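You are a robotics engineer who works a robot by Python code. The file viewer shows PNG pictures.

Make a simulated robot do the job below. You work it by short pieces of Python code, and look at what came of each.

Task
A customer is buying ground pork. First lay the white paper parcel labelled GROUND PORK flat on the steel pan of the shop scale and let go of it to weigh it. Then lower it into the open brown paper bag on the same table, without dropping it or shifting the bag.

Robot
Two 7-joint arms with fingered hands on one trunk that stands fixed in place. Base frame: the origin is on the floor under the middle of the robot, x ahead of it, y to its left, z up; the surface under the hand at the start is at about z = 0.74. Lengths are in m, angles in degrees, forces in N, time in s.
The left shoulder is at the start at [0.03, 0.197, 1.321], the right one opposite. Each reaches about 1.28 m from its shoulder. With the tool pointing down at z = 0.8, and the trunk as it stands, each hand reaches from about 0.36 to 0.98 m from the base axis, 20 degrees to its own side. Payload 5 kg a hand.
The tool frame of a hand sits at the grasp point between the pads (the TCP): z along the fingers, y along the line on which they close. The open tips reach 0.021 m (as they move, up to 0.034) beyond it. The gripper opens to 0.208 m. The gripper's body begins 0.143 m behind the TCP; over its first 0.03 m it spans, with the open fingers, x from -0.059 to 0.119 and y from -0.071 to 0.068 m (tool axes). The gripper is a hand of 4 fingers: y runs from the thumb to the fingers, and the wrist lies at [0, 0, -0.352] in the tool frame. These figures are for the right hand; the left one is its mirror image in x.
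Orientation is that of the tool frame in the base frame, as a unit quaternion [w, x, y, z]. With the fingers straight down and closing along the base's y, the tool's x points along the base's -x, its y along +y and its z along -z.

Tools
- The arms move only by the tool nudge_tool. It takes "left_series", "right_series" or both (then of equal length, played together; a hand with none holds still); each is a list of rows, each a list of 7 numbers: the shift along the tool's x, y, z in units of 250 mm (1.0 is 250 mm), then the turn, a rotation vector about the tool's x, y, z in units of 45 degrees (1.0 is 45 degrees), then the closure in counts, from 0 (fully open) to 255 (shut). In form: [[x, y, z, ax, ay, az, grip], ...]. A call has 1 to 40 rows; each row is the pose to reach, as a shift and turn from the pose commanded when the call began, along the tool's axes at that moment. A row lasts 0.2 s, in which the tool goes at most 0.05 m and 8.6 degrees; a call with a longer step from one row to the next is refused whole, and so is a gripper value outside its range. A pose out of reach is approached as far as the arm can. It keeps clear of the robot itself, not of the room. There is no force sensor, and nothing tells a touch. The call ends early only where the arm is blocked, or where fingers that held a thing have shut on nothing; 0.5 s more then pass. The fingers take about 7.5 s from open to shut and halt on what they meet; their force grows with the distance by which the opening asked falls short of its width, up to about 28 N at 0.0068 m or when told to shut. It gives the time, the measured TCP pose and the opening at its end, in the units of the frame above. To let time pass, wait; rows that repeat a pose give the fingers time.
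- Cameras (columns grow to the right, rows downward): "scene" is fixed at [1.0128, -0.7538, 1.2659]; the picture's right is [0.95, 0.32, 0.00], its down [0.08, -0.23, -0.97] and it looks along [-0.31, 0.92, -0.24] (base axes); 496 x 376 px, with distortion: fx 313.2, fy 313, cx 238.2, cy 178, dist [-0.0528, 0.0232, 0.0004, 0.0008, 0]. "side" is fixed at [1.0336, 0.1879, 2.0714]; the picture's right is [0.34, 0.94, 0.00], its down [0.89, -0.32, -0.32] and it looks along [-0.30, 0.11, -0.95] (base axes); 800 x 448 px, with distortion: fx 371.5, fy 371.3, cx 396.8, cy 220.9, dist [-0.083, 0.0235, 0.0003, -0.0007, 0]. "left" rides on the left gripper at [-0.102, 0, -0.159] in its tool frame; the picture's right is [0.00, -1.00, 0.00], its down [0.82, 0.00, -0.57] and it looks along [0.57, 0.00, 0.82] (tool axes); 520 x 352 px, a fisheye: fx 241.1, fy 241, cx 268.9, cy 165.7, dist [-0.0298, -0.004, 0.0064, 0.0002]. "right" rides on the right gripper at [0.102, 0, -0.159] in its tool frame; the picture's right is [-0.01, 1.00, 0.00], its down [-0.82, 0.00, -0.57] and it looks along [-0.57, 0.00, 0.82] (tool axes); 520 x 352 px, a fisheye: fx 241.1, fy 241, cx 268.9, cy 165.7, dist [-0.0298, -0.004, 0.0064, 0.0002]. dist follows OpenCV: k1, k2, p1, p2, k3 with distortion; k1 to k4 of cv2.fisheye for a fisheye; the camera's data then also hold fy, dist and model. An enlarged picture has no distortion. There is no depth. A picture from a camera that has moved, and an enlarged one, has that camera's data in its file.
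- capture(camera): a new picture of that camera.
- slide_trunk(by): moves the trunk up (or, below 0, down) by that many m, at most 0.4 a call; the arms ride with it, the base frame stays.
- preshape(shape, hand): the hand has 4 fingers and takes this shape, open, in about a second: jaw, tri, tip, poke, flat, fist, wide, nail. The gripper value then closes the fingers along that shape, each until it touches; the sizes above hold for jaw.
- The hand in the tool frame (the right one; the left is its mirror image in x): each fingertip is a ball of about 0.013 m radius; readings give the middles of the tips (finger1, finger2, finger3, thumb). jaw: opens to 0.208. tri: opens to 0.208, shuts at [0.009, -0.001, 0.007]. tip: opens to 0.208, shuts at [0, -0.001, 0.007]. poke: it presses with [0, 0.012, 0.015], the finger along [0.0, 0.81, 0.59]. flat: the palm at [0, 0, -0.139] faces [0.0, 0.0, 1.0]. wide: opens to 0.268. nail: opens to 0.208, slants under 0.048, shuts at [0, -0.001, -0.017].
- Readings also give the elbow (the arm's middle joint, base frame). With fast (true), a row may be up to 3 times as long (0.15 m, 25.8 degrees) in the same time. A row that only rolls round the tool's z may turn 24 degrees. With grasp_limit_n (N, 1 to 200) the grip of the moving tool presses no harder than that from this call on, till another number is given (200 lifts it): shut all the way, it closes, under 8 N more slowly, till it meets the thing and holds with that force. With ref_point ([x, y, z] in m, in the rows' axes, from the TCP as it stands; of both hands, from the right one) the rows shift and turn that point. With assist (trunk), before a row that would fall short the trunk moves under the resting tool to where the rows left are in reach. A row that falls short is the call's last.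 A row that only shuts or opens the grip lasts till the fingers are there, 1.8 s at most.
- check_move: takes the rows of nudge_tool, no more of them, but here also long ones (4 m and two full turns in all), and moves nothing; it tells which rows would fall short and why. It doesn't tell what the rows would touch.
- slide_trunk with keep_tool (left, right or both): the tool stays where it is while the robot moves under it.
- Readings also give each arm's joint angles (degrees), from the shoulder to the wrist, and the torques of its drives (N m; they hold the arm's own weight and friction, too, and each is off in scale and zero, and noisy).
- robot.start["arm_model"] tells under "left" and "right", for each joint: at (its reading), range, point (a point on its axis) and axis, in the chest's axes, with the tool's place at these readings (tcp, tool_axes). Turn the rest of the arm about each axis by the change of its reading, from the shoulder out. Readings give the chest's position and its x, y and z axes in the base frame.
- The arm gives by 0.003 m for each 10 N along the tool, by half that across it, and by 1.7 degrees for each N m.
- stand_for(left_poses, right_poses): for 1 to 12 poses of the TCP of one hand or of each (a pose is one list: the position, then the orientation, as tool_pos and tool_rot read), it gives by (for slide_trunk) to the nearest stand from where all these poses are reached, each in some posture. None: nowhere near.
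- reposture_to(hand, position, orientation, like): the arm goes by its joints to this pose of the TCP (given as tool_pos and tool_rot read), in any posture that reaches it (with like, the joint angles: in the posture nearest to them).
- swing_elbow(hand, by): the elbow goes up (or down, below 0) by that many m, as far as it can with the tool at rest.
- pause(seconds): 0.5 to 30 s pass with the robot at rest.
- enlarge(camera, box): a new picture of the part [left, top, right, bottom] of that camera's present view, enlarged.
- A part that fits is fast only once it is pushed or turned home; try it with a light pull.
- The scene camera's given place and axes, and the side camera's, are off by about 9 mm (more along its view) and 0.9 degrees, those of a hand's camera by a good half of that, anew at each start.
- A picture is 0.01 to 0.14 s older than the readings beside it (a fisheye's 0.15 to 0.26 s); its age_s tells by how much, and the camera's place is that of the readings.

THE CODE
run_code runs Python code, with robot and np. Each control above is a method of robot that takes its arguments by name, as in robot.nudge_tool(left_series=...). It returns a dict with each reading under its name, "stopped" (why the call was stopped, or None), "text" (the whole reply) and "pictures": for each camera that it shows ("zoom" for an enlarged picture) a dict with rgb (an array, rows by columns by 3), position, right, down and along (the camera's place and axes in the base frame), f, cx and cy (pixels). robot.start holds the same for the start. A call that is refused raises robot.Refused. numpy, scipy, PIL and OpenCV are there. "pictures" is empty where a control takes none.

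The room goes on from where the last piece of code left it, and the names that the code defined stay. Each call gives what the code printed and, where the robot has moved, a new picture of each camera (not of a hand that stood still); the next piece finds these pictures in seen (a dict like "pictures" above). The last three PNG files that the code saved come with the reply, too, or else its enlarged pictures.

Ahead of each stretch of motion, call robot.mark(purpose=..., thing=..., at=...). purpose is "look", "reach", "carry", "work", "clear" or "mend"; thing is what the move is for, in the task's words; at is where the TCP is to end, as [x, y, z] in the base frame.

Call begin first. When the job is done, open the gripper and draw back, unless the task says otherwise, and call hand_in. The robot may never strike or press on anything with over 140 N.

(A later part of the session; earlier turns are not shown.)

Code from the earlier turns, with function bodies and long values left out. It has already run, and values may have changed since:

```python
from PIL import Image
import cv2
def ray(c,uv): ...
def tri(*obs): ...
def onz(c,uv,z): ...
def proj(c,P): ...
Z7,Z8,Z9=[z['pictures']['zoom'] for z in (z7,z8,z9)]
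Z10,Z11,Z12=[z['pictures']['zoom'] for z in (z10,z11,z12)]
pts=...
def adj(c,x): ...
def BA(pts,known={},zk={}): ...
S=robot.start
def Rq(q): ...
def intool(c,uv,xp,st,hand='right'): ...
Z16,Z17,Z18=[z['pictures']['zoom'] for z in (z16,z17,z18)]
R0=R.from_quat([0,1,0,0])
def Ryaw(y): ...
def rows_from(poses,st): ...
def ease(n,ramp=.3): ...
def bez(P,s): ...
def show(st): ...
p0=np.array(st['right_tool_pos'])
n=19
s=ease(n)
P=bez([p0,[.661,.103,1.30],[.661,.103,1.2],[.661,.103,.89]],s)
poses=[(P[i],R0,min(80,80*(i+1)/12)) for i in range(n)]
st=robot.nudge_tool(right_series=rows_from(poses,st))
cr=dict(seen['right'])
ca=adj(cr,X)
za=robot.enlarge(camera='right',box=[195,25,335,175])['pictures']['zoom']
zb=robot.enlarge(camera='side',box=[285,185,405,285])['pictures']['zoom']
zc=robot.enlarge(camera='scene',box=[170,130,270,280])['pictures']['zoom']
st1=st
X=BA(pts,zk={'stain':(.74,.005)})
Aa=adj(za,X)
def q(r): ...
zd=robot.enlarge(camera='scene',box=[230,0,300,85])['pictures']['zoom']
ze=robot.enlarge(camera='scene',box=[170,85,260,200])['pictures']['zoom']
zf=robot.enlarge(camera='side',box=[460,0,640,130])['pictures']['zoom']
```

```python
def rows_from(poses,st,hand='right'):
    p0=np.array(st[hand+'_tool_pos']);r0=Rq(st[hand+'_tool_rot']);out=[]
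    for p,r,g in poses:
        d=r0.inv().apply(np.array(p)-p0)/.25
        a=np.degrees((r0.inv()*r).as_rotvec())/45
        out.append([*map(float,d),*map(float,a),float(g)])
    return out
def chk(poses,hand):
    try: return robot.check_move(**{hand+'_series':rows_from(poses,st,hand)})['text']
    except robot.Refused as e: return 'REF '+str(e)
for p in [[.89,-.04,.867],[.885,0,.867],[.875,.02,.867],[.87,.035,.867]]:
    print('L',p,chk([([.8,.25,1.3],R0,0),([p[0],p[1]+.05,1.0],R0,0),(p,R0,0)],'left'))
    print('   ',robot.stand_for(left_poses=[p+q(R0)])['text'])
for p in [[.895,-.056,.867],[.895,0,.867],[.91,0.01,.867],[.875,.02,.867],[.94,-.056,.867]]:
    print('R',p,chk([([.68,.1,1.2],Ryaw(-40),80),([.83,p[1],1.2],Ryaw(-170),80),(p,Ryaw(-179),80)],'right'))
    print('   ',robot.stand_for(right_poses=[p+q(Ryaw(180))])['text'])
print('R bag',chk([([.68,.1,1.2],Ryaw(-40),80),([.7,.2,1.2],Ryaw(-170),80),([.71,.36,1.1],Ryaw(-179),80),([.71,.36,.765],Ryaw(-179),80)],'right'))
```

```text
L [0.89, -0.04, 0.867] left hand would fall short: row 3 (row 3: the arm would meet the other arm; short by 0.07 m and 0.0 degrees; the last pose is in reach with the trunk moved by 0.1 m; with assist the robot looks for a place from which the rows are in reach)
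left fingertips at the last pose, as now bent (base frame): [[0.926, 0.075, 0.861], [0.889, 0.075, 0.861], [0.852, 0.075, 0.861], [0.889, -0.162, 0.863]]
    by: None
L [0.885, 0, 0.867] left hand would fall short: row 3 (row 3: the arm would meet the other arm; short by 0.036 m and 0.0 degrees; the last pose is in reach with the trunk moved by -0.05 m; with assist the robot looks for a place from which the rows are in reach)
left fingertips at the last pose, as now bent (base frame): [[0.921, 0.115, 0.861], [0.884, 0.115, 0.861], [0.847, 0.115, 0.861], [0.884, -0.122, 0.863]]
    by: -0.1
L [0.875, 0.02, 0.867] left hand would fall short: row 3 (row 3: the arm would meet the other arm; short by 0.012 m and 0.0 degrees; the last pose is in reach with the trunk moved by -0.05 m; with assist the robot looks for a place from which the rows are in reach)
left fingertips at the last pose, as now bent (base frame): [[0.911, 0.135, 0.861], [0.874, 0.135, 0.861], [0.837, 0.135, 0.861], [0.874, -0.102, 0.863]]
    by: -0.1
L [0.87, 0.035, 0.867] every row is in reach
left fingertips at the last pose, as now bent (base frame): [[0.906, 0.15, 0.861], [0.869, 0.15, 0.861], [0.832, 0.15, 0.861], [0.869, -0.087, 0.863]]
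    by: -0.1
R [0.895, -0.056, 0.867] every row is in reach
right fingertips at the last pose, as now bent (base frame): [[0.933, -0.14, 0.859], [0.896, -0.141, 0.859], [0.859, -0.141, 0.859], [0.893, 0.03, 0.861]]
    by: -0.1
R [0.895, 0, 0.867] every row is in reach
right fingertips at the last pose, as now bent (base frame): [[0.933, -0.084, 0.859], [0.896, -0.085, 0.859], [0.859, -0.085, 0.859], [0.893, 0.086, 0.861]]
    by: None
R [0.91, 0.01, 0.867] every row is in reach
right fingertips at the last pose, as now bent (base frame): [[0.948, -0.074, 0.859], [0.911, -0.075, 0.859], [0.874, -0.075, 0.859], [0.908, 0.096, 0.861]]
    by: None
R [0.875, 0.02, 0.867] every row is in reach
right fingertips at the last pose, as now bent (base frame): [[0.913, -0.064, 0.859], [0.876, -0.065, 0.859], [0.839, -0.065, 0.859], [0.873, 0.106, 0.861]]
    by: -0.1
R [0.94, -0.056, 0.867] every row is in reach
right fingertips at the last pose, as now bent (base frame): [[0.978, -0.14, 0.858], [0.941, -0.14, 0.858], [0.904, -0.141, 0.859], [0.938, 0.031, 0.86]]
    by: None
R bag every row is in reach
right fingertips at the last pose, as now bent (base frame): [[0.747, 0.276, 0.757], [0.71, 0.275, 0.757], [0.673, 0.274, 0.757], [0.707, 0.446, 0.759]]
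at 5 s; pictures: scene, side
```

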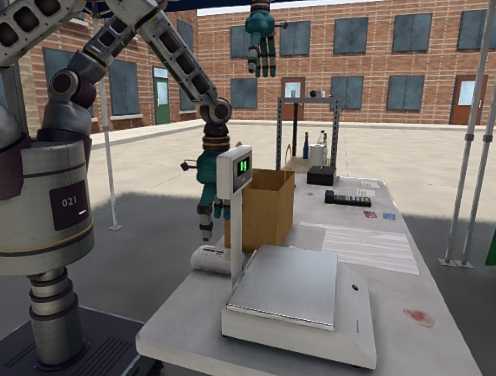

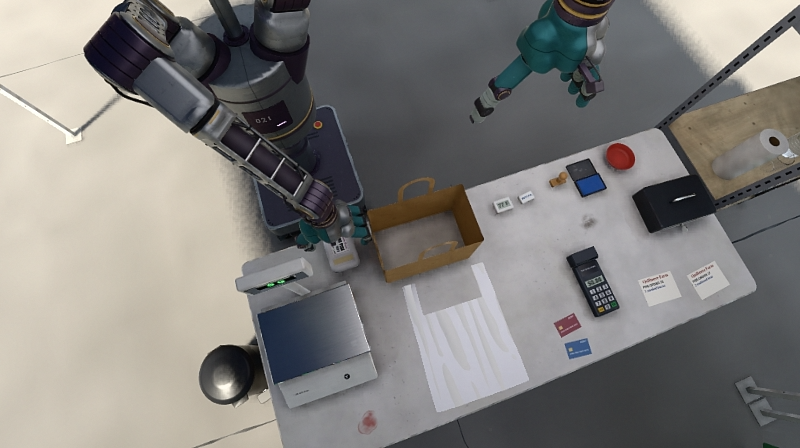

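```python
A7,A10,Ad,Ae,A16,A17,Ab=[adj(z,X) for z in (Z7,Z10,zd,ze,Z16,Z17,zb)]
def ony(c,uv,y):
    o,d=ray(c,uv);return (o+d*(y-o[1])/d[1]).round(4)
def rect(c,z,x0,x1,y0,y1,res=.0005):
    xs=np.arange(x0,x1,res);ys=np.arange(y0,y1,res)
    G=np.stack(np.meshgrid(xs,ys,indexing='ij'),-1).reshape(-1,2)
    uv=proj(c,np.c_[G,np.full(len(G),z)]).reshape(len(xs),len(ys),2).astype(np.float32)
    im=cv2.remap(np.ascontiguousarray(c['rgb']),uv[...,0],uv[...,1],cv2.INTER_CUBIC)
    for x in np.arange(np.ceil(x0*50)/50,x1,.02):
        r=int(round((x-x0)/res));cv2.line(im,(0,r),(12,r),(255,0,0),1);cv2.putText(im,'%.2f'%x,(14,r+4),0,.38,(255,0,0),1)
        for y in np.arange(np.ceil(y0*50)/50,y1,.02): cv2.circle(im,(int(round((y-y0)/res)),r),1,(0,255,255),-1)
    for y in np.arange(np.ceil(y0*50)/50,y1,.02):
        cc=int(round((y-y0)/res));cv2.line(im,(cc,0),(cc,10),(255,0,0),1);cv2.putText(im,'%.2f'%y,(cc-14,22),0,.35,(255,0,0),1)
    return im
Image.fromarray(rect(A10,.979,.60,.88,.18,.58)).save('r10.png')
Image.fromarray(rect(A7,.979,.60,.88,.18,.58)).save('r7.png')
print('left hand silhouette rel TCP')
for uv in [(158,139),(162,100),(351,105),(335,132),(338,91),(186,45),(270,45)]: print(uv,ony(Ad,uv,.6196)-np.array(st['left_tool_pos']))
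print('right wrist')
for uv in [(198,95),(305,85),(207,185),(297,185),(135,265),(212,150),(290,150)]: print(uv,ony(Ae,uv,.105)-np.array(st['right_tool_pos']))
print('head',onz(A17,(78,235),1.152),onz(A17,(620,57),1.152),onz(A17,(100,338),1.152),onz(A17,(650,140),1.152), ony(A16,(175,343),-.15),ony(A16,(175,108),-.145))
```

```text
left hand silhouette rel TCP
(158, 139) [-6.89e-02  1.00e-04  1.64e-01]
(162, 100) [-6.470e-02  1.000e-04  1.992e-01]
(351, 105) [1.223e-01 1.000e-04 1.807e-01]
(335, 132) [1.078e-01 1.000e-04 1.582e-01]
(338, 91) [1.096e-01 1.000e-04 1.938e-01]
(186, 45) [-4.040e-02  1.000e-04  2.464e-01]
(270, 45) [4.300e-02 1.000e-04 2.392e-01]
right wrist
(198, 95) [-5.23e-02 -3.00e-04  3.42e-01]
(305, 85) [ 5.180e-02 -3.000e-04  3.515e-01]
(207, 185) [-0.0462 -0.0003  0.2595]
(297, 185) [ 0.0433 -0.0003  0.2626]
(135, 265) [-0.1261 -0.0003  0.1783]
(212, 150) [-0.04   -0.0003  0.2922]
(290, 150) [ 0.0369 -0.0003  0.294 ]
head [ 0.7613 -0.1466  1.152 ] [0.7616 0.0263 1.152 ] [ 0.7949 -0.1465  1.152 ] [0.7904 0.0286 1.152 ] [ 0.781  -0.15    1.0621] [ 0.7807 -0.145   1.1585]
at 5 s; pictures: r10.png, r7.png
```

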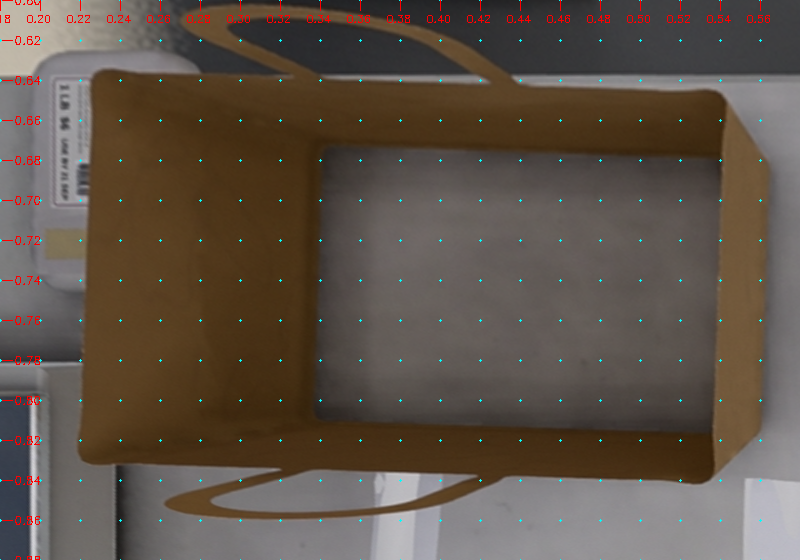

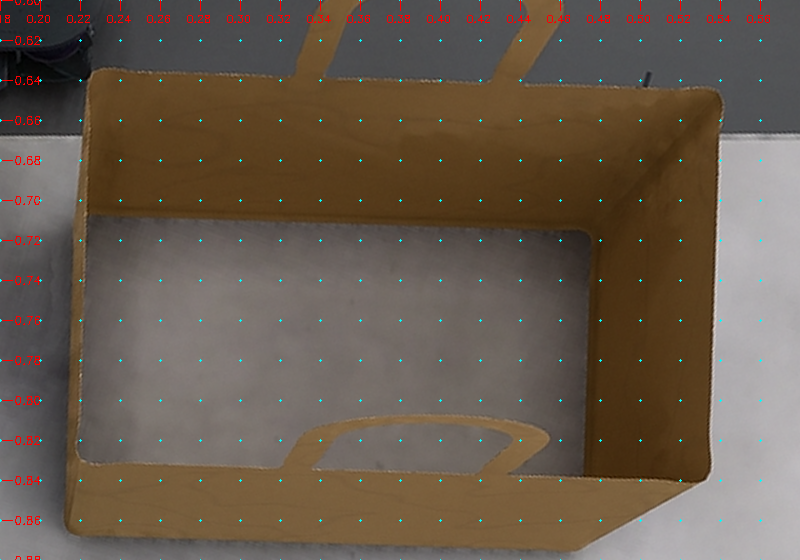

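```python
p0=np.array(st['right_tool_pos']);G=np.array([.680,.1012,.769])
n=7;s=ease(n,.4)
P=bez([p0,[G[0],G[1],.84],G],s)
poses=[(P[i],R0,80+16*(i+1)/n) for i in range(n)]+[(G,R0,255)]
robot.mark(purpose='reach',thing='white paper parcel labelled GROUND PORK',at=G.tolist())
st=robot.nudge_tool(right_series=rows_from(poses,st),grasp_limit_n=20);show(st)
```

```text
stopped None
clock 9.2
right_tool_pos [0.6777, 0.1, 0.7695]
right_tool_rot [-0.004, 0.001, 1.0, 0.001]
right_opening 0.0947
right_fingertips [[0.036, 0.0527, 0.0081], [-0.0003, 0.0518, 0.0078], [-0.0372, 0.0516, 0.0086], [0.0001, -0.0704, 0.0051]]
right_joint angles [-20.7, 72.0, -3.8, 85.3, -28.5, 32.9, -45.2]
right_joint torques [-21.7, -51.21, 6.2, -13.97, 0.53, 0.07, -0.01]
right_elbow [0.4706, -0.0809, 1.4755]
chest position [0.0061, 0.0029, 1.3186]
at 9 s; pictures: scene, right, side
```

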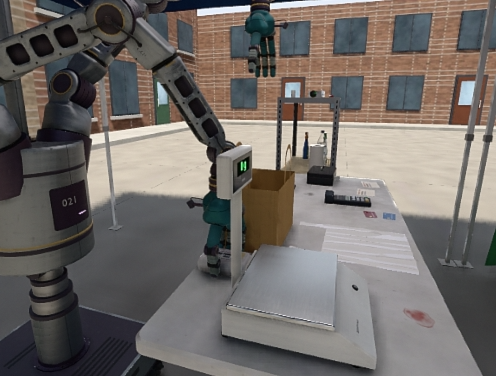

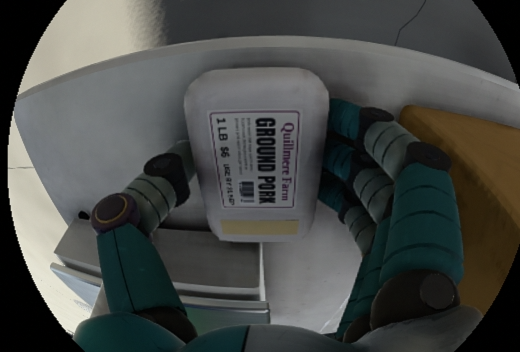

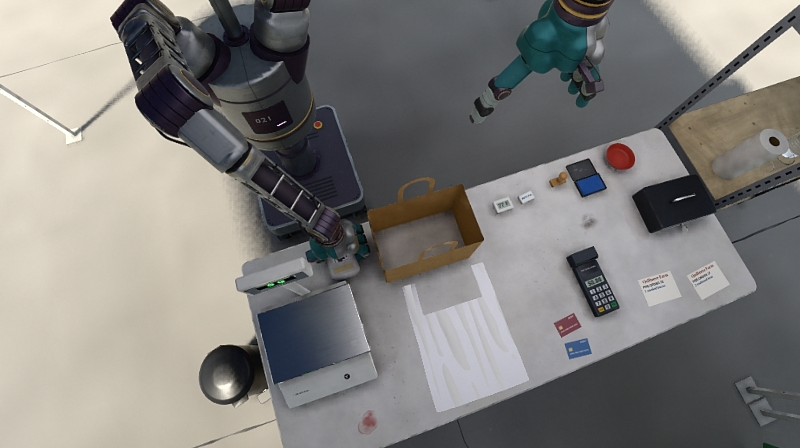

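```python
st2=st
# track the commanded pose
r1=Rq(st1['right_tool_rot'])
CMD={'right':(np.array([.661,.103,.89])+R0.apply(r1.inv().apply(G-np.array(st1['right_tool_pos']))),R0*(r1.inv()*R0)),
     'left':(np.array(S['left_tool_pos']),Rq(S['left_tool_rot']))}
print(CMD['right'][0],q(CMD['right'][1]))
def rws(poses,hand):
    p0,r0=CMD[hand]
    return [[*map(float,r0.inv().apply(np.array(p)-p0)/.25),*map(float,np.degrees((r0.inv()*r).as_rotvec())/45),float(g)] for p,r,g in poses]
def go(right=None,left=None,**kw):
    a={}
    if right: a['right_series']=rws(right,'right')
    if left: a['left_series']=rws(left,'left')
    o=robot.nudge_tool(**a,**kw)
    for h,ps in (('right',right),('left',left)):
        if ps:
            CMD[h]=(np.array(ps[-1][0],float),ps[-1][1]) if not o['stopped'] else (np.array(o[h+'_tool_pos']),Rq(o[h+'_tool_rot']))
            for k in ['tool_pos','tool_rot','opening','fingertips','joint angles','joint torques','elbow']: print(h,k,o[h+'_'+k])
    print('stopped',o['stopped'],'clock',o['clock'],'chest',o['chest position'])
    return o
OB={'head':([.753,-.152,1.055],[.799,.036,1.158]),'pole':([.757,-.075,.8],[.79,-.04,1.06]),
    'bag':([.635,.22,.74],[.842,.543,.98]),'h1':([.635,.325,.98],[.645,.445,1.12]),'h2':([.832,.32,.98],[.84,.44,1.12]),
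    'scale':([.775,-.216,.74],[1.12,.10,.843])}
def boxpts(lo,hi,n=7): return np.stack(np.meshgrid(*[np.linspace(a,b,n) for a,b in zip(lo,hi)]),-1).reshape(-1,3)
def handpts(hand,op=.1,parcel=None):
    P=[];Rr=[]
    def add(p,r): p=np.atleast_2d(p);P.append(p);Rr.append(np.full(len(p),r))
    add(boxpts([-.043,-.054,-.2],[.043,.054,-.16]),.02)
    add([.102,0,-.168],.022)
    add(np.linspace([0,0,-.22],[0,0,-.31],5),.046);add([0,0,-.352],.06)
    t=op/2+.013
    for x in (-.037,0,.037):
        for a,b in [((.042,-.143),(.088,-.082)),((.088,-.082),(t,.008))]: add(np.linspace([x,*a],[x,*b],5),.017)
    for a,b in [((-.045,-.143),(-.094,-.082)),((-.094,-.082),(-t,.008))]: add(np.linspace([0,*a],[0,*b],5),.02)
    if parcel is not None: add(boxpts([-.064,-.031,-.005],[.064,.031,.005])+parcel,.02)
    P=np.vstack(P)
    if hand=='left': P=P*[-1,1,1]
    return P,np.concatenate(Rr)
def clear(p,r,H):
    W=r.apply(H[0])+p
    return {k:round(float((np.linalg.norm(np.maximum(0,np.maximum(np.array(lo)-W,W-np.array(hi))),axis=1)-H[1]).min()),3) for k,(lo,hi) in OB.items()}
from scipy.interpolate import PchipInterpolator as PI
c0=CMD['right'][0]
K=np.array([[0,*c0,0],[1,c0[0],c0[1],.774,0],[2,c0[0],c0[1],.792,0],[4,.672,.098,.86,0],[7,.665,.098,.97,-5],[10,.672,.103,1.035,-24],[14,.712,.128,1.05,-56],[18,.772,.136,1.05,-89],[22,.835,.118,1.045,-122],[26,.880,.066,1.015,-154],[30,.896,.005,.955,-176],[33,.895,-.014,.905,-179.5],[34,.895,-.014,.897,-179.5]])
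f=PI(K[:,0],K[:,1:]);W=f(np.arange(1,35))
H=handpts('right',.095,[.017,-.009,.003])
poses=[(w[:3],Ryaw(w[3]),255) for w in W]
for w,(p,r,g) in zip(W,poses): print(w.round(3),clear(p,r,H))
print(np.abs(np.diff(W[:,3])).max(),np.linalg.norm(np.diff(W[:,:3],axis=0),axis=1).max())
print(robot.check_move(right_series=rws(poses,'right'))['text'])
zg=robot.enlarge(camera='right',box=[130,50,400,260])['pictures']['zoom'];zg['name']='right'
zh=robot.enlarge(camera='scene',box=[180,215,260,285])['pictures']['zoom'];zh['name']='scene'
```

```text
[0.67871655 0.09844381 0.76694548] [-0.0019999910000607496, -0.0009999955000303748, 0.9999955000303749, -0.0019999910000607496]
[0.679 0.098 0.774 0.   ] {'head': 0.037, 'pole': 0.07, 'bag': 0.017, 'h1': 0.153, 'h2': 0.181, 'scale': 0.029}
[0.679 0.098 0.792 0.   ] {'head': 0.037, 'pole': 0.07, 'bag': 0.017, 'h1': 0.153, 'h2': 0.181, 'scale': 0.029}
[0.676 0.098 0.823 0.   ] {'head': 0.027, 'pole': 0.072, 'bag': 0.017, 'h1': 0.141, 'h2': 0.177, 'scale': 0.032}
[0.672 0.098 0.86  0.   ] {'head': 0.019, 'pole': 0.074, 'bag': 0.017, 'h1': 0.127, 'h2': 0.169, 'scale': 0.037}
[ 0.669  0.098  0.898 -0.71 ] {'head': 0.022, 'pole': 0.075, 'bag': 0.017, 'h1': 0.122, 'h2': 0.167, 'scale': 0.056}
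[ 0.666  0.098  0.937 -2.531] {'head': 0.027, 'pole': 0.083, 'bag': 0.026, 'h1': 0.12, 'h2': 0.167, 'scale': 0.086}
[ 0.665  0.098  0.97  -5.   ] {'head': 0.03, 'pole': 0.086, 'bag': 0.035, 'h1': 0.119, 'h2': 0.167, 'scale': 0.114}
[ 0.666  0.099  0.997 -9.536] {'head': 0.034, 'pole': 0.085, 'bag': 0.039, 'h1': 0.116, 'h2': 0.165, 'scale': 0.138}
[  0.669   0.101   1.021 -16.536] {'head': 0.041, 'pole': 0.084, 'bag': 0.044, 'h1': 0.113, 'h2': 0.161, 'scale': 0.159}
[  0.672   0.103   1.035 -24.   ] {'head': 0.037, 'pole': 0.085, 'bag': 0.049, 'h1': 0.113, 'h2': 0.16, 'scale': 0.171}
[  0.678   0.108   1.041 -31.432] {'head': 0.036, 'pole': 0.087, 'bag': 0.05, 'h1': 0.115, 'h2': 0.157, 'scale': 0.175}
[  0.688   0.115   1.046 -39.454] {'head': 0.034, 'pole': 0.091, 'bag': 0.048, 'h1': 0.121, 'h2': 0.146, 'scale': 0.178}
[  0.7     0.123   1.049 -47.749] {'head': 0.033, 'pole': 0.095, 'bag': 0.045, 'h1': 0.108, 'h2': 0.127, 'scale': 0.18}
[  0.712   0.128   1.05  -56.   ] {'head': 0.032, 'pole': 0.099, 'bag': 0.043, 'h1': 0.104, 'h2': 0.115, 'scale': 0.18}
[  0.725   0.131   1.05  -64.179] {'head': 0.031, 'pole': 0.101, 'bag': 0.042, 'h1': 0.109, 'h2': 0.109, 'scale': 0.179}
[  0.74    0.134   1.05  -72.437] {'head': 0.03, 'pole': 0.104, 'bag': 0.042, 'h1': 0.11, 'h2': 0.11, 'scale': 0.179}
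[  0.756   0.135   1.05  -80.726] {'head': 0.031, 'pole': 0.106, 'bag': 0.042, 'h1': 0.11, 'h2': 0.101, 'scale': 0.179}
[  0.772   0.136   1.05  -89.   ] {'head': 0.033, 'pole': 0.109, 'bag': 0.042, 'h1': 0.118, 'h2': 0.09, 'scale': 0.179}
[  0.788   0.134   1.05  -97.274] {'head': 0.029, 'pole': 0.106, 'bag': 0.042, 'h1': 0.135, 'h2': 0.089, 'scale': 0.179}
[   0.805    0.13     1.049 -105.563] {'head': 0.026, 'pole': 0.101, 'bag': 0.041, 'h1': 0.158, 'h2': 0.089, 'scale': 0.178}
[   0.821    0.125    1.047 -113.821] {'head': 0.023, 'pole': 0.097, 'bag': 0.039, 'h1': 0.166, 'h2': 0.086, 'scale': 0.176}
[ 8.350e-01  1.180e-01  1.045e+00 -1.220e+02] {'head': 0.022, 'pole': 0.093, 'bag': 0.038, 'h1': 0.172, 'h2': 0.092, 'scale': 0.174}
[ 8.48000e-01  1.09000e-01  1.04100e+00 -1.30347e+02] {'head': 0.022, 'pole': 0.088, 'bag': 0.045, 'h1': 0.184, 'h2': 0.107, 'scale': 0.17}
[ 8.61000e-01  9.60000e-02  1.03400e+00 -1.38802e+02] {'head': 0.024, 'pole': 0.081, 'bag': 0.061, 'h1': 0.201, 'h2': 0.131, 'scale': 0.163}
[ 8.72000e-01  8.10000e-02  1.02500e+00 -1.46856e+02] {'head': 0.028, 'pole': 0.074, 'bag': 0.076, 'h1': 0.221, 'h2': 0.141, 'scale': 0.154}
[ 8.800e-01  6.600e-02  1.015e+00 -1.540e+02] {'head': 0.027, 'pole': 0.067, 'bag': 0.084, 'h1': 0.241, 'h2': 0.15, 'scale': 0.144}
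[ 8.86000e-01  5.00000e-02  1.00300e+00 -1.60754e+02] {'head': 0.024, 'pole': 0.06, 'bag': 0.093, 'h1': 0.26, 'h2': 0.162, 'scale': 0.132}
[ 8.91000e-01  3.30000e-02  9.88000e-01 -1.67326e+02] {'head': 0.026, 'pole': 0.053, 'bag': 0.105, 'h1': 0.282, 'h2': 0.178, 'scale': 0.117}
[ 8.95000e-01  1.70000e-02  9.71000e-01 -1.72734e+02] {'head': 0.03, 'pole': 0.047, 'bag': 0.115, 'h1': 0.3, 'h2': 0.194, 'scale': 0.1}
[ 8.96e-01  5.00e-03  9.55e-01 -1.76e+02] {'head': 0.032, 'pole': 0.044, 'bag': 0.122, 'h1': 0.313, 'h2': 0.207, 'scale': 0.084}
[ 8.96000e-01 -4.00000e-03  9.37000e-01 -1.77737e+02] {'head': 0.032, 'pole': 0.041, 'bag': 0.125, 'h1': 0.321, 'h2': 0.216, 'scale': 0.066}
[ 8.95000e-01 -1.10000e-02  9.19000e-01 -1.79008e+02] {'head': 0.033, 'pole': 0.039, 'bag': 0.128, 'h1': 0.327, 'h2': 0.223, 'scale': 0.048}
[ 8.950e-01 -1.400e-02  9.050e-01 -1.795e+02] {'head': 0.033, 'pole': 0.038, 'bag': 0.13, 'h1': 0.329, 'h2': 0.226, 'scale': 0.034}
[ 8.950e-01 -1.400e-02  8.970e-01 -1.795e+02] {'head': 0.033, 'pole': 0.038, 'bag': 0.129, 'h1': 0.329, 'h2': 0.226, 'scale': 0.026}
8.455270655270624 0.03918574549983083
every row is in reach
right fingertips at the last pose, as now bent (base frame): [[0.932, -0.066, 0.891], [0.895, -0.065, 0.891], [0.858, -0.065, 0.891], [0.894, 0.058, 0.894]]
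at 9 s; pictures: scene, side, 062_zoom.png, 063_zoom.png
```

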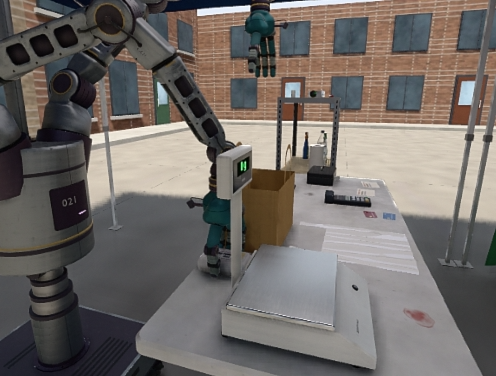

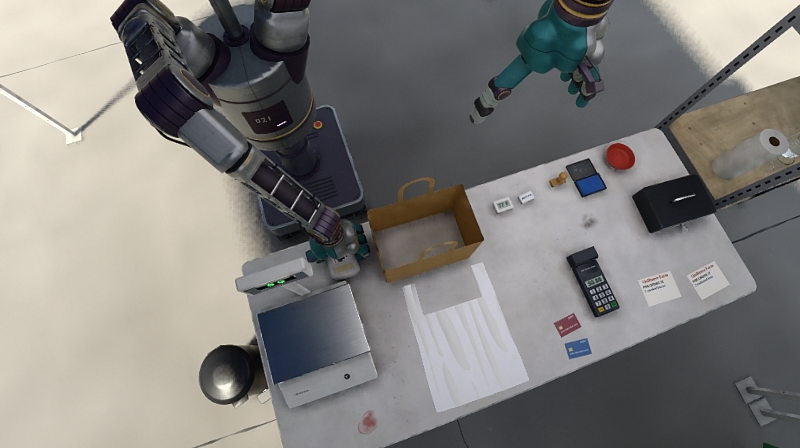

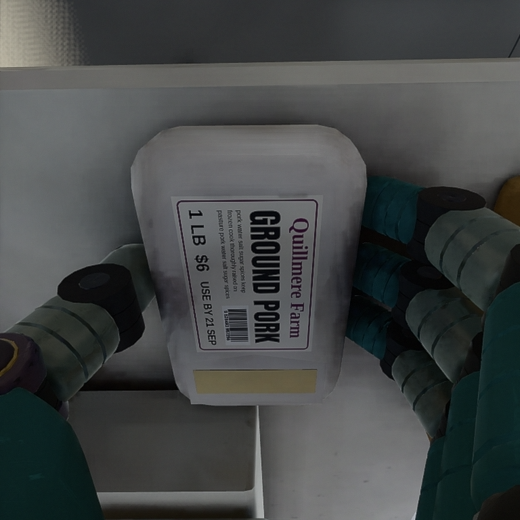

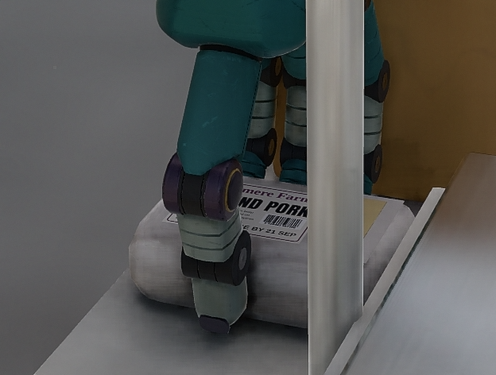

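```python
Ag,Ah=adj(zg,X),adj(zh,X)
for uv in [(171,197),(323,196),(193,356),(311,355)]: print(uv,onz(Ag,uv,.7913))
for uv in [(132,170),(366,165),(175,126),(320,125),(195,405),(320,404)]: print(uv,onz(Ag,uv,.775))
print('table edge',onz(Ag,(0,67),.74),onz(Ag,(519,60),.74))
print('scene label n-',onz(Ah,(161,221),.7913),tri((Ag,(171,197)),(Ah,(161,221))),'f-',tri((Ag,(193,356)),(Ah,(299,243))))
zi=robot.enlarge(camera='side',box=[285,185,405,285])['pictures']['zoom'];zi['name']='side'
```

```text
(171, 197) [0.6272 0.0628 0.7913]
(323, 196) [0.6276 0.1222 0.7913]
(193, 356) [0.7138 0.0602 0.7913]
(311, 355) [0.7138 0.1219 0.7913]
(132, 170) [0.6214 0.0437 0.775 ]
(366, 165) [0.6205 0.1416 0.775 ]
(175, 126) [0.6044 0.0645 0.775 ]
(320, 125) [0.6048 0.1214 0.775 ]
(195, 405) [0.7746 0.0508 0.775 ]
(320, 404) [0.7745 0.1323 0.775 ]
table edge [ 0.5855 -0.0181  0.74  ] [0.5858 0.2117 0.74  ]
scene label n- [0.6272 0.0613 0.7913] (array([0.6271, 0.0625, 0.7908]), [0.0004, 0.0004]) f- (array([0.7145, 0.0605, 0.7913]), [0.0007, 0.0007])
at 9 s; pictures: 065_zoom.png
```

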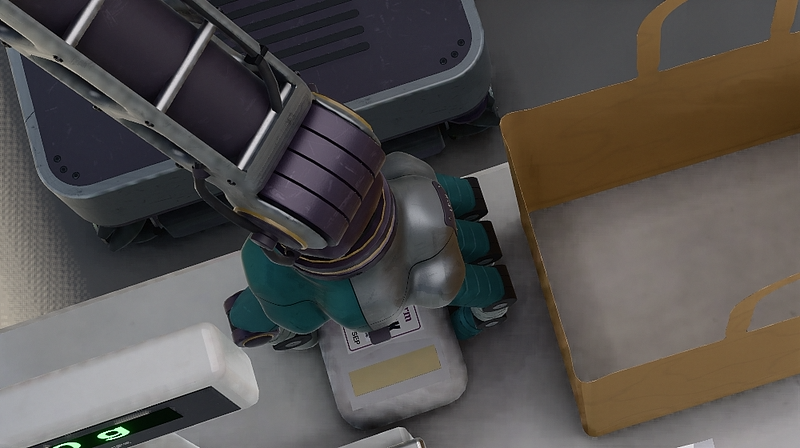

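```python
K=np.array([[0,*c0,0],[1,c0[0],c0[1],.774,0],[2,c0[0]-.002,c0[1],.792,0],[4,.670,.098,.86,0],[6,.665,.098,.93,0],[7,.664,.098,.955,-1],[8,.664,.098,.965,-2]])
W=PI(K[:,0],K[:,1:])(np.arange(1,9))
H=handpts('right',.095,[-.011,-.008,.003])
poses=[(w[:3],Ryaw(w[3]),255) for w in W]
for w,(p,r,g) in zip(W,poses): print(w.round(3),clear(p,r,H))
robot.mark(purpose='carry',thing='parcel to the steel pan of the shop scale',at=[.919,-.028,.872])
st=go(right=poses)
zj=robot.enlarge(camera='right',box=[130,50,400,260])['pictures']['zoom'];zj['name']='right'
zk=robot.enlarge(camera='scene',box=[170,130,280,240])['pictures']['zoom'];zk['name']='scene'
```

```text
[0.679 0.098 0.774 0.   ] {'head': 0.037, 'pole': 0.07, 'bag': 0.017, 'h1': 0.153, 'h2': 0.181, 'scale': 0.001}
[0.677 0.098 0.792 0.   ] {'head': 0.039, 'pole': 0.072, 'bag': 0.017, 'h1': 0.153, 'h2': 0.182, 'scale': 0.003}
[0.673 0.098 0.823 0.   ] {'head': 0.029, 'pole': 0.073, 'bag': 0.017, 'h1': 0.141, 'h2': 0.179, 'scale': 0.007}
[0.67  0.098 0.86  0.   ] {'head': 0.021, 'pole': 0.075, 'bag': 0.017, 'h1': 0.127, 'h2': 0.17, 'scale': 0.011}
[0.667 0.098 0.896 0.   ] {'head': 0.024, 'pole': 0.076, 'bag': 0.017, 'h1': 0.122, 'h2': 0.168, 'scale': 0.036}
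[0.665 0.098 0.93  0.   ] {'head': 0.026, 'pole': 0.08, 'bag': 0.025, 'h1': 0.122, 'h2': 0.17, 'scale': 0.066}
[ 0.664  0.098  0.955 -1.   ] {'head': 0.028, 'pole': 0.079, 'bag': 0.032, 'h1': 0.122, 'h2': 0.17, 'scale': 0.09}
[ 0.664  0.098  0.965 -2.   ] {'head': 0.028, 'pole': 0.078, 'bag': 0.035, 'h1': 0.121, 'h2': 0.169, 'scale': 0.1}
right tool_pos [0.6632, 0.1004, 0.9668]
right tool_rot [0.0, 0.017, 1.0, 0.001]
right opening 0.0947
right fingertips [[0.0368, 0.0516, 0.0074], [-0.0003, 0.0518, 0.0078], [-0.0372, 0.0516, 0.0086], [0.0001, -0.0704, 0.0051]]
right joint angles [-24.4, 53.5, -0.9, 93.6, -25.7, 43.9, -44.0]
right joint torques [-20.51, -51.11, 6.36, -17.62, 0.3, 0.18, -0.09]
right elbow [0.4027, -0.1243, 1.6114]
stopped None clock 11.3 chest [0.0062, 0.0031, 1.3185]
at 11 s; pictures: scene, right, side, 067_zoom.png, 068_zoom.png
```

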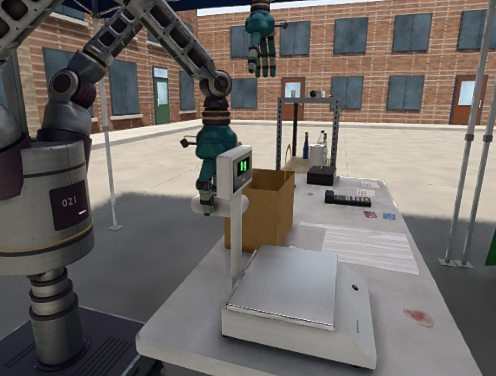

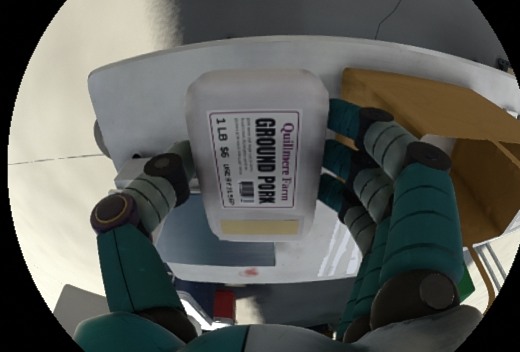

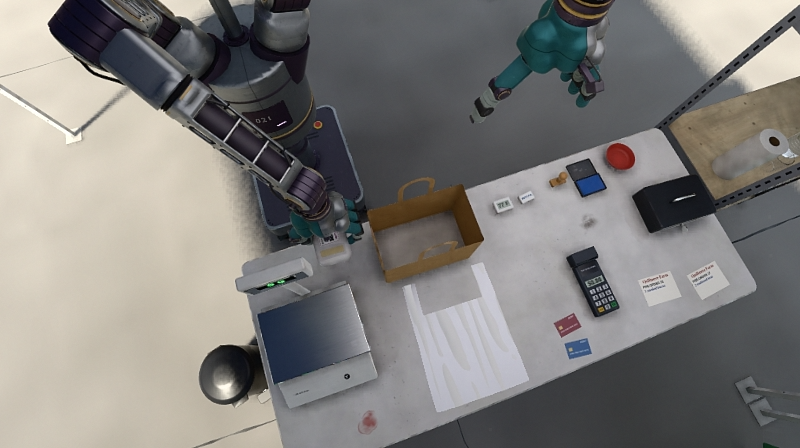

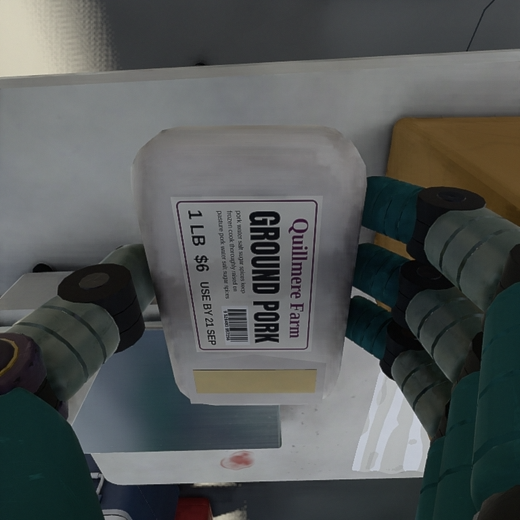

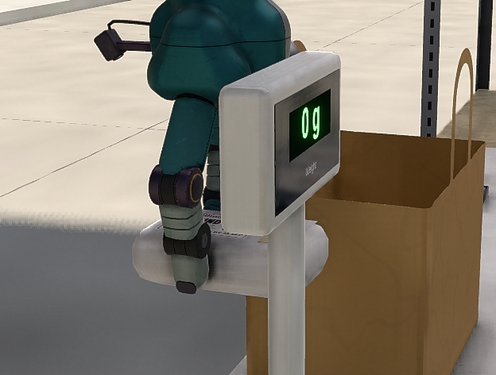

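```python
c0=CMD['right'][0]
K=np.array([[0,*c0,-2],[1,.665,.099,.977,-6],[3,.672,.103,1.005,-22],[7,.712,.126,1.016,-55],[11,.772,.134,1.016,-88],[15,.836,.118,1.012,-121],[19,.886,.066,.99,-153],[23,.912,.002,.945,-175],[26,.919,-.026,.903,-179.5],[27,.919,-.028,.895,-179.5]])
W=PI(K[:,0],K[:,1:])(np.arange(1,28))
poses=[(w[:3],Ryaw(w[3]),255) for w in W]
np.set_printoptions(suppress=True)
for w,(p,r,g) in zip(W,poses): print(w.round(3),clear(p,r,H),np.linalg.norm(p+[0,0,.352]-np.array([.03,-.197,1.321])).round(3))
print(np.abs(np.diff(W[:,3])).max(),np.linalg.norm(np.diff(W[:,:3],axis=0),axis=1).max())
print(robot.check_move(right_series=rws(poses,'right'))['text'])
```

```text
[ 0.665  0.099  0.977 -6.   ] {'head': 0.031, 'pole': 0.075, 'bag': 0.034, 'h1': 0.118, 'h2': 0.166, 'scale': 0.111} 0.701
[  0.668   0.101   0.993 -13.258] {'head': 0.035, 'pole': 0.069, 'bag': 0.035, 'h1': 0.113, 'h2': 0.162, 'scale': 0.125} 0.704
[  0.672   0.103   1.005 -22.   ] {'head': 0.034, 'pole': 0.064, 'bag': 0.033, 'h1': 0.112, 'h2': 0.159, 'scale': 0.136} 0.71
[  0.679   0.108   1.01  -30.171] {'head': 0.03, 'pole': 0.063, 'bag': 0.03, 'h1': 0.114, 'h2': 0.156, 'scale': 0.14} 0.718
[  0.688   0.114   1.013 -38.43 ] {'head': 0.027, 'pole': 0.064, 'bag': 0.026, 'h1': 0.12, 'h2': 0.146, 'scale': 0.143} 0.73
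[  0.7     0.121   1.015 -46.724] {'head': 0.025, 'pole': 0.067, 'bag': 0.024, 'h1': 0.122, 'h2': 0.128, 'scale': 0.144} 0.743
[  0.712   0.126   1.016 -55.   ] {'head': 0.023, 'pole': 0.069, 'bag': 0.023, 'h1': 0.11, 'h2': 0.116, 'scale': 0.145} 0.756
[  0.725   0.129   1.016 -63.25 ] {'head': 0.022, 'pole': 0.071, 'bag': 0.024, 'h1': 0.106, 'h2': 0.11, 'scale': 0.145} 0.769
[  0.74    0.131   1.016 -71.5  ] {'head': 0.022, 'pole': 0.073, 'bag': 0.022, 'h1': 0.11, 'h2': 0.11, 'scale': 0.145} 0.784
[  0.756   0.133   1.016 -79.75 ] {'head': 0.022, 'pole': 0.076, 'bag': 0.021, 'h1': 0.123, 'h2': 0.118, 'scale': 0.145} 0.799
[  0.772   0.134   1.016 -88.   ] {'head': 0.023, 'pole': 0.078, 'bag': 0.023, 'h1': 0.143, 'h2': 0.101, 'scale': 0.145} 0.814
[  0.788   0.133   1.016 -96.274] {'head': 0.022, 'pole': 0.076, 'bag': 0.021, 'h1': 0.155, 'h2': 0.09, 'scale': 0.145} 0.828
[   0.805    0.129    1.015 -104.563] {'head': 0.022, 'pole': 0.072, 'bag': 0.02, 'h1': 0.166, 'h2': 0.09, 'scale': 0.144} 0.842
[   0.821    0.124    1.014 -112.821] {'head': 0.022, 'pole': 0.069, 'bag': 0.021, 'h1': 0.167, 'h2': 0.099, 'scale': 0.143} 0.855
[   0.836    0.118    1.012 -121.   ] {'head': 0.023, 'pole': 0.066, 'bag': 0.024, 'h1': 0.173, 'h2': 0.116, 'scale': 0.141} 0.866
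[   0.85     0.109    1.009 -129.347] {'head': 0.026, 'pole': 0.062, 'bag': 0.031, 'h1': 0.185, 'h2': 0.126, 'scale': 0.138} 0.876
[   0.864    0.096    1.004 -137.802] {'head': 0.026, 'pole': 0.056, 'bag': 0.051, 'h1': 0.203, 'h2': 0.137, 'scale': 0.133} 0.884
[   0.876    0.081    0.997 -145.856] {'head': 0.026, 'pole': 0.05, 'bag': 0.068, 'h1': 0.224, 'h2': 0.141, 'scale': 0.126} 0.891
[   0.886    0.066    0.99  -153.   ] {'head': 0.028, 'pole': 0.045, 'bag': 0.077, 'h1': 0.245, 'h2': 0.15, 'scale': 0.119} 0.896
[   0.894    0.05     0.981 -159.674] {'head': 0.031, 'pole': 0.04, 'bag': 0.088, 'h1': 0.266, 'h2': 0.163, 'scale': 0.11} 0.899
[   0.902    0.033    0.97  -166.112] {'head': 0.036, 'pole': 0.035, 'bag': 0.102, 'h1': 0.289, 'h2': 0.18, 'scale': 0.099} 0.901
[   0.908    0.016    0.958 -171.494] {'head': 0.041, 'pole': 0.032, 'bag': 0.116, 'h1': 0.31, 'h2': 0.198, 'scale': 0.087} 0.903
[   0.912    0.002    0.945 -175.   ] {'head': 0.047, 'pole': 0.031, 'bag': 0.127, 'h1': 0.326, 'h2': 0.213, 'scale': 0.074} 0.904
[   0.915   -0.01     0.931 -177.187] {'head': 0.051, 'pole': 0.032, 'bag': 0.136, 'h1': 0.339, 'h2': 0.226, 'scale': 0.06} 0.906
[   0.918   -0.02     0.915 -178.843] {'head': 0.055, 'pole': 0.033, 'bag': 0.145, 'h1': 0.349, 'h2': 0.238, 'scale': 0.044} 0.907
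[   0.919   -0.026    0.903 -179.5  ] {'head': 0.057, 'pole': 0.034, 'bag': 0.15, 'h1': 0.355, 'h2': 0.244, 'scale': 0.032} 0.908
[   0.919   -0.028    0.895 -179.5  ] {'head': 0.057, 'pole': 0.034, 'bag': 0.152, 'h1': 0.356, 'h2': 0.246, 'scale': 0.024} 0.908
8.741589468551927 0.0219554204894346
every row is in reach
right fingertips at the last pose, as now bent (base frame): [[0.956, -0.078, 0.889], [0.919, -0.079, 0.889], [0.882, -0.079, 0.889], [0.918, 0.044, 0.892]]
at 11 s; pictures: scene, side
```

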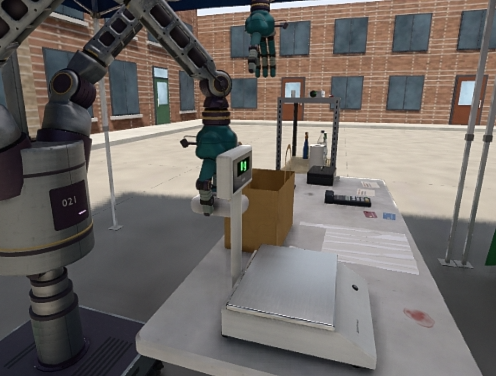

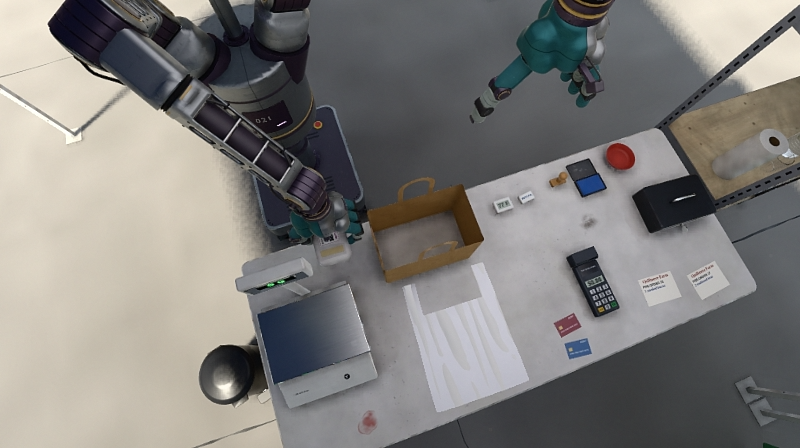

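```python
W=PI(K[:,0],K[:,1:])(np.linspace(0,27,29)[1:])
print(np.abs(np.diff(W[:,3])).max())
poses=[(w[:3],Ryaw(w[3]),255) for w in W]
robot.mark(purpose='carry',thing='parcel to the steel pan of the shop scale',at=[.919,-.028,.872])
st=go(right=poses)
def Zm(cam,box):
    z=robot.enlarge(camera=cam,box=box)['pictures']['zoom'];z['name']=cam;return z
zl=Zm('scene',[205,200,365,340]);zm=Zm('side',[230,230,400,410]);zn=Zm('right',[60,20,470,300])
st3=st
```

```text
8.474909020949747
right tool_pos [0.9191, -0.0277, 0.898]
right tool_rot [-0.002, 1.0, 0.006, 0.003]
right opening 0.0947
right fingertips [[0.0368, 0.0516, 0.0074], [-0.0003, 0.0518, 0.0078], [-0.0372, 0.0516, 0.0086], [0.0001, -0.0704, 0.0051]]
right joint angles [-18.6, 82.5, -33.7, 37.4, 15.2, 66.4, 95.0]
right joint torques [-25.28, -64.23, -5.43, -22.41, 0.24, 0.43, -0.05]
right elbow [0.4943, -0.0854, 1.3912]
stopped None clock 18.0 chest [0.0058, 0.0034, 1.3184]
at 18 s; pictures: scene, right, side, 073_zoom.png, 074_zoom.png, 075_zoom.png
```

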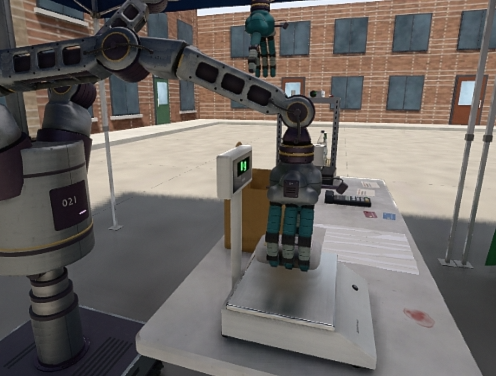

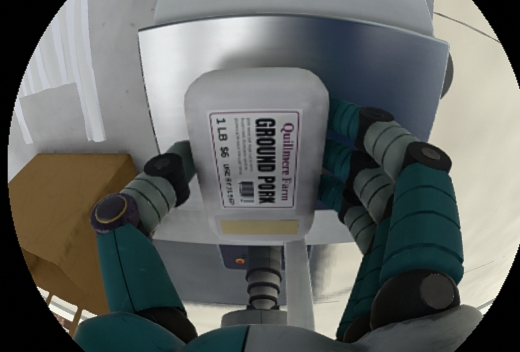

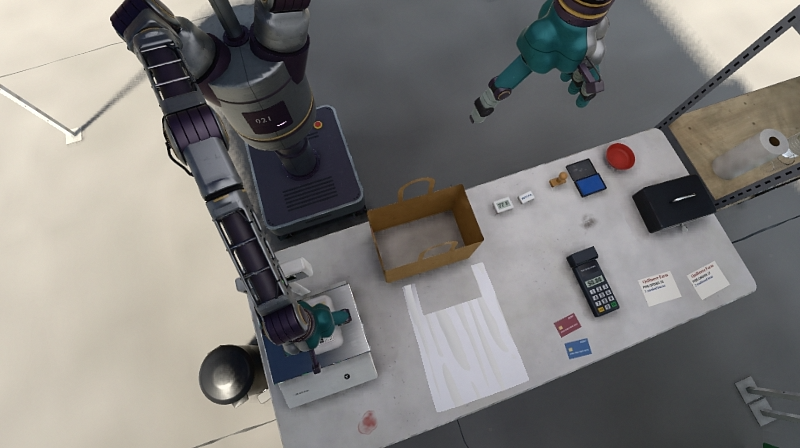

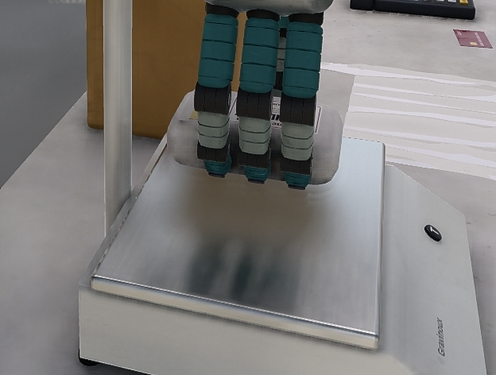

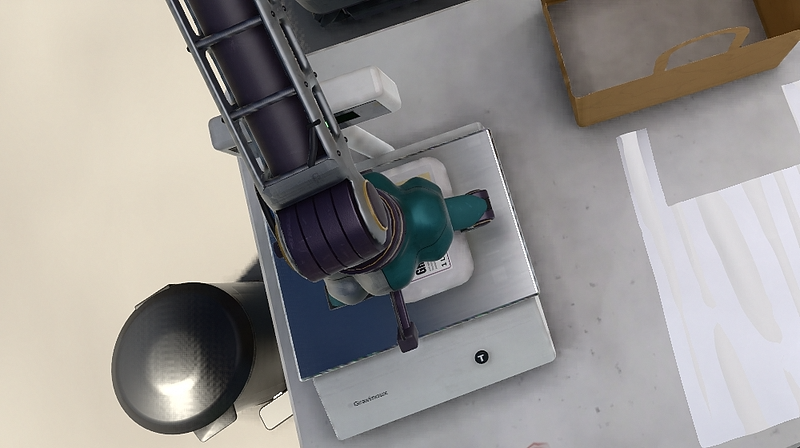

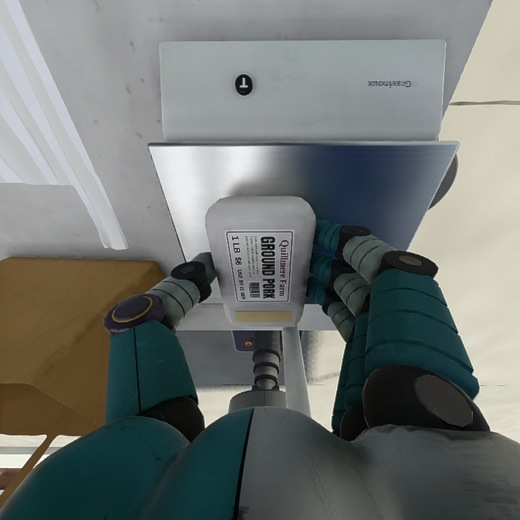

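```python
pts['pan f+']=pts['pan f+'][:3]+[(zn,(148.5,144.5))]
pts['pan f-']=pts['pan f-'][:3]+[(zn,(458,142.5))]
pts['T']=pts['T'][:3]+[(zn,(243.5,84.5))]
pts['lab2 n-']=[(zg,(171,197)),(zh,(161,221))]
pts['lab2 f-']=[(zg,(193,356)),(zh,(299,243))]
X=BA(pts,zk={'stain':(.74,.005)})
print(CMD['right'][0])
```

```text
cost 21.329365447458215 153
side [-0.0009  0.0021  0.0062] [-0.51 -0.28 -0.46]
scene [-0.0005 -0.0021 -0.0118] [0.15 0.42 0.53]
right [ 0.0009 -0.0009 -0.0025] [ 0.35 -0.31  0.23]
left [0.0006 0.0004 0.0029] [-0.33  0.45 -0.22]
lab n- [0.5975 0.0682 0.791 ]
lab n+ [0.5976 0.1295 0.7905]
lab f- [0.6846 0.0681 0.7907]
lab f+ [0.6843 0.1297 0.7913]
pan n- [ 0.8052 -0.2173  0.8413]
pan n+ [0.8045 0.097  0.8425]
pan f- [ 1.0298 -0.2164  0.8424]
pan f+ [1.0298 0.0973 0.8411]
T [1.0797 0.0001 0.8051]
bag n- [0.6354 0.2262 0.9799]
bag n+ [0.6464 0.5402 0.9774]
bag f- [0.8295 0.2211 0.9798]
bag f+ [0.8395 0.5323 0.978 ]
sensor [0.6955 0.827  0.7579]
stain [0.8666 1.0219 0.7411]
knob [0.679 0.97  0.812]
blue [0.7327 1.0937 0.7561]
lab2 n- [0.6257 0.061  0.7904]
lab2 f- [0.7135 0.0587 0.7911]
[ 0.919 -0.028  0.895]
at 18 s; pictures: none, as the robot has not moved
```

```python
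c0,r0=CMD['right']
T=np.array([.920,-.028,.868])
poses=[(c0+(T-c0)*s,r0,255) for s in [.2,.5,.78,.93,1]]
robot.mark(purpose='carry',thing='parcel onto the steel pan of the shop scale',at=[.92,-.028,.871])
st=go(right=poses)
zl=Zm('scene',[205,135,275,205]);zm=Zm('scene',[225,215,345,315])
```

```text
right tool_pos [0.9202, -0.0265, 0.8737]
right tool_rot [-0.001, 1.0, 0.006, 0.003]
right opening 0.0944
right fingertips [[0.0368, 0.0516, 0.0074], [-0.0003, 0.0518, 0.0078], [-0.0372, 0.0516, 0.0086], [0.0001, -0.0704, 0.0051]]
right joint angles [-17.5, 84.7, -33.4, 35.4, 15.2, 66.0, 95.3]
right joint torques [-23.85, -58.55, -4.08, -18.35, 0.29, 0.49, -0.02]
right elbow [0.4968, -0.0856, 1.3694]
stopped None clock 19.3 chest [0.0058, 0.0032, 1.319]
at 19 s; pictures: scene, right, side, 078_zoom.png, 079_zoom.png
```

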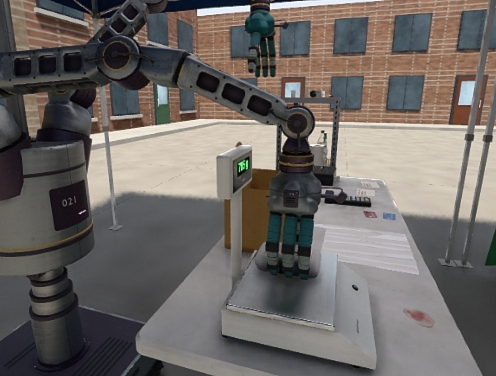

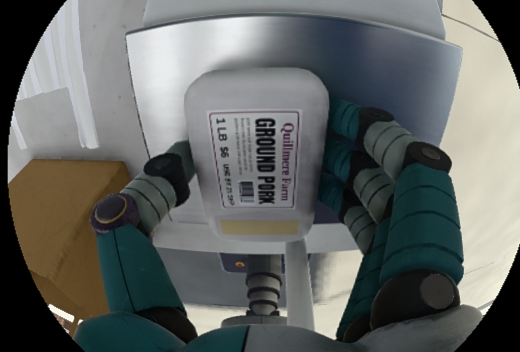

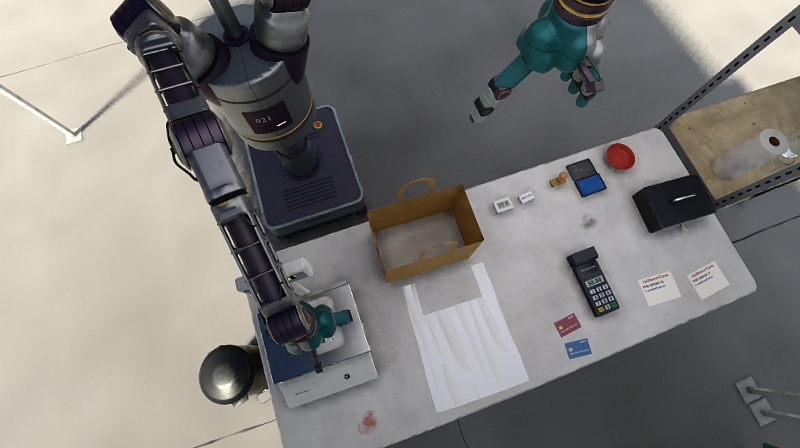

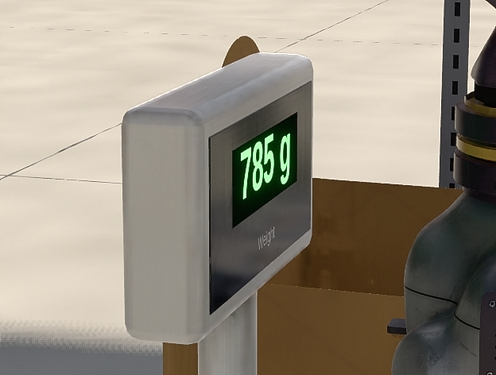

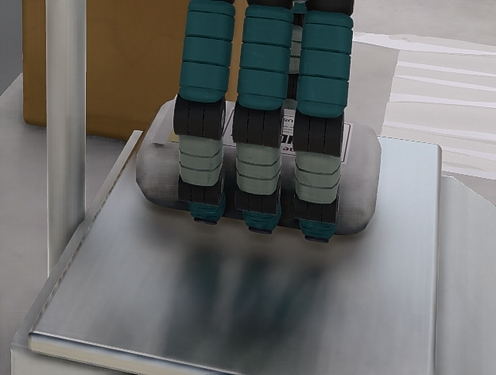

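```python
c0,r0=CMD['right']
K=np.array([[0,*c0],[1,.920,-.027,.878],[3,.919,-.027,.93],[5,.915,-.05,.995],[9,.885,-.175,1.10],[13,.79,-.31,1.19],[17,.665,-.385,1.24],[19,.64,-.395,1.245]])
W=PI(K[:,0],K[:,1:])(np.arange(1,20))
poses=[(c0,r0,80)]+[(w,r0,80) for w in W]
H=handpts('right',.143)
print([min(clear(p,r,H).items(),key=lambda a:a[1]) for p,r,g in poses],np.linalg.norm(np.diff(W,axis=0),axis=1).max())
t=robot.check_move(right_series=rws(poses,'right'))['text'];print(t)
if t.startswith('every row') and min(clear(p,r,H)['head'] for p,r,g in poses)>.02:
    robot.mark(purpose='clear',thing='parcel on the steel pan, let go to weigh it',at=[.64,-.395,1.245])
    st=go(right=poses)
    zo=Zm('scene',[205,135,275,205]);zp=Zm('scene',[235,230,335,305]);zq=Zm('side',[270,280,380,365])
```

```text
[('scale', -0.003), ('scale', 0.007), ('scale', 0.029), ('head', 0.057), ('head', 0.055), ('head', 0.053), ('head', 0.053), ('head', 0.054), ('head', 0.069), ('head', 0.065), ('head', 0.049), ('head', 0.027), ('head', 0.029), ('head', 0.057), ('head', 0.085), ('head', 0.115), ('head', 0.146), ('head', 0.168), ('head', 0.182), ('head', 0.19)] 0.05005623306416064
every row is in reach
right fingertips at the last pose, as now bent (base frame): [[0.676, -0.447, 1.237], [0.639, -0.447, 1.237], [0.602, -0.447, 1.237], [0.638, -0.324, 1.24]]
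right tool_pos [0.6398, -0.3954, 1.2454]
right tool_rot [-0.002, 1.0, 0.006, 0.002]
right opening 0.1429
right fingertips [[0.0367, 0.0834, 0.0092], [0.0, 0.0839, 0.0084], [-0.037, 0.0833, 0.009], [0.0, -0.0873, 0.0065]]
right joint angles [-28.6, 23.0, -49.5, 93.4, -1.6, 64.6, 72.4]
right joint torques [-14.99, -26.08, -1.05, -22.17, 0.05, 0.18, -0.04]
right elbow [0.2337, -0.2734, 1.751]
stopped None clock 25.9 chest [0.0044, 0.0005, 1.3196]
at 26 s; pictures: scene, right, side, 083_zoom.png, 084_zoom.png, 085_zoom.png
```

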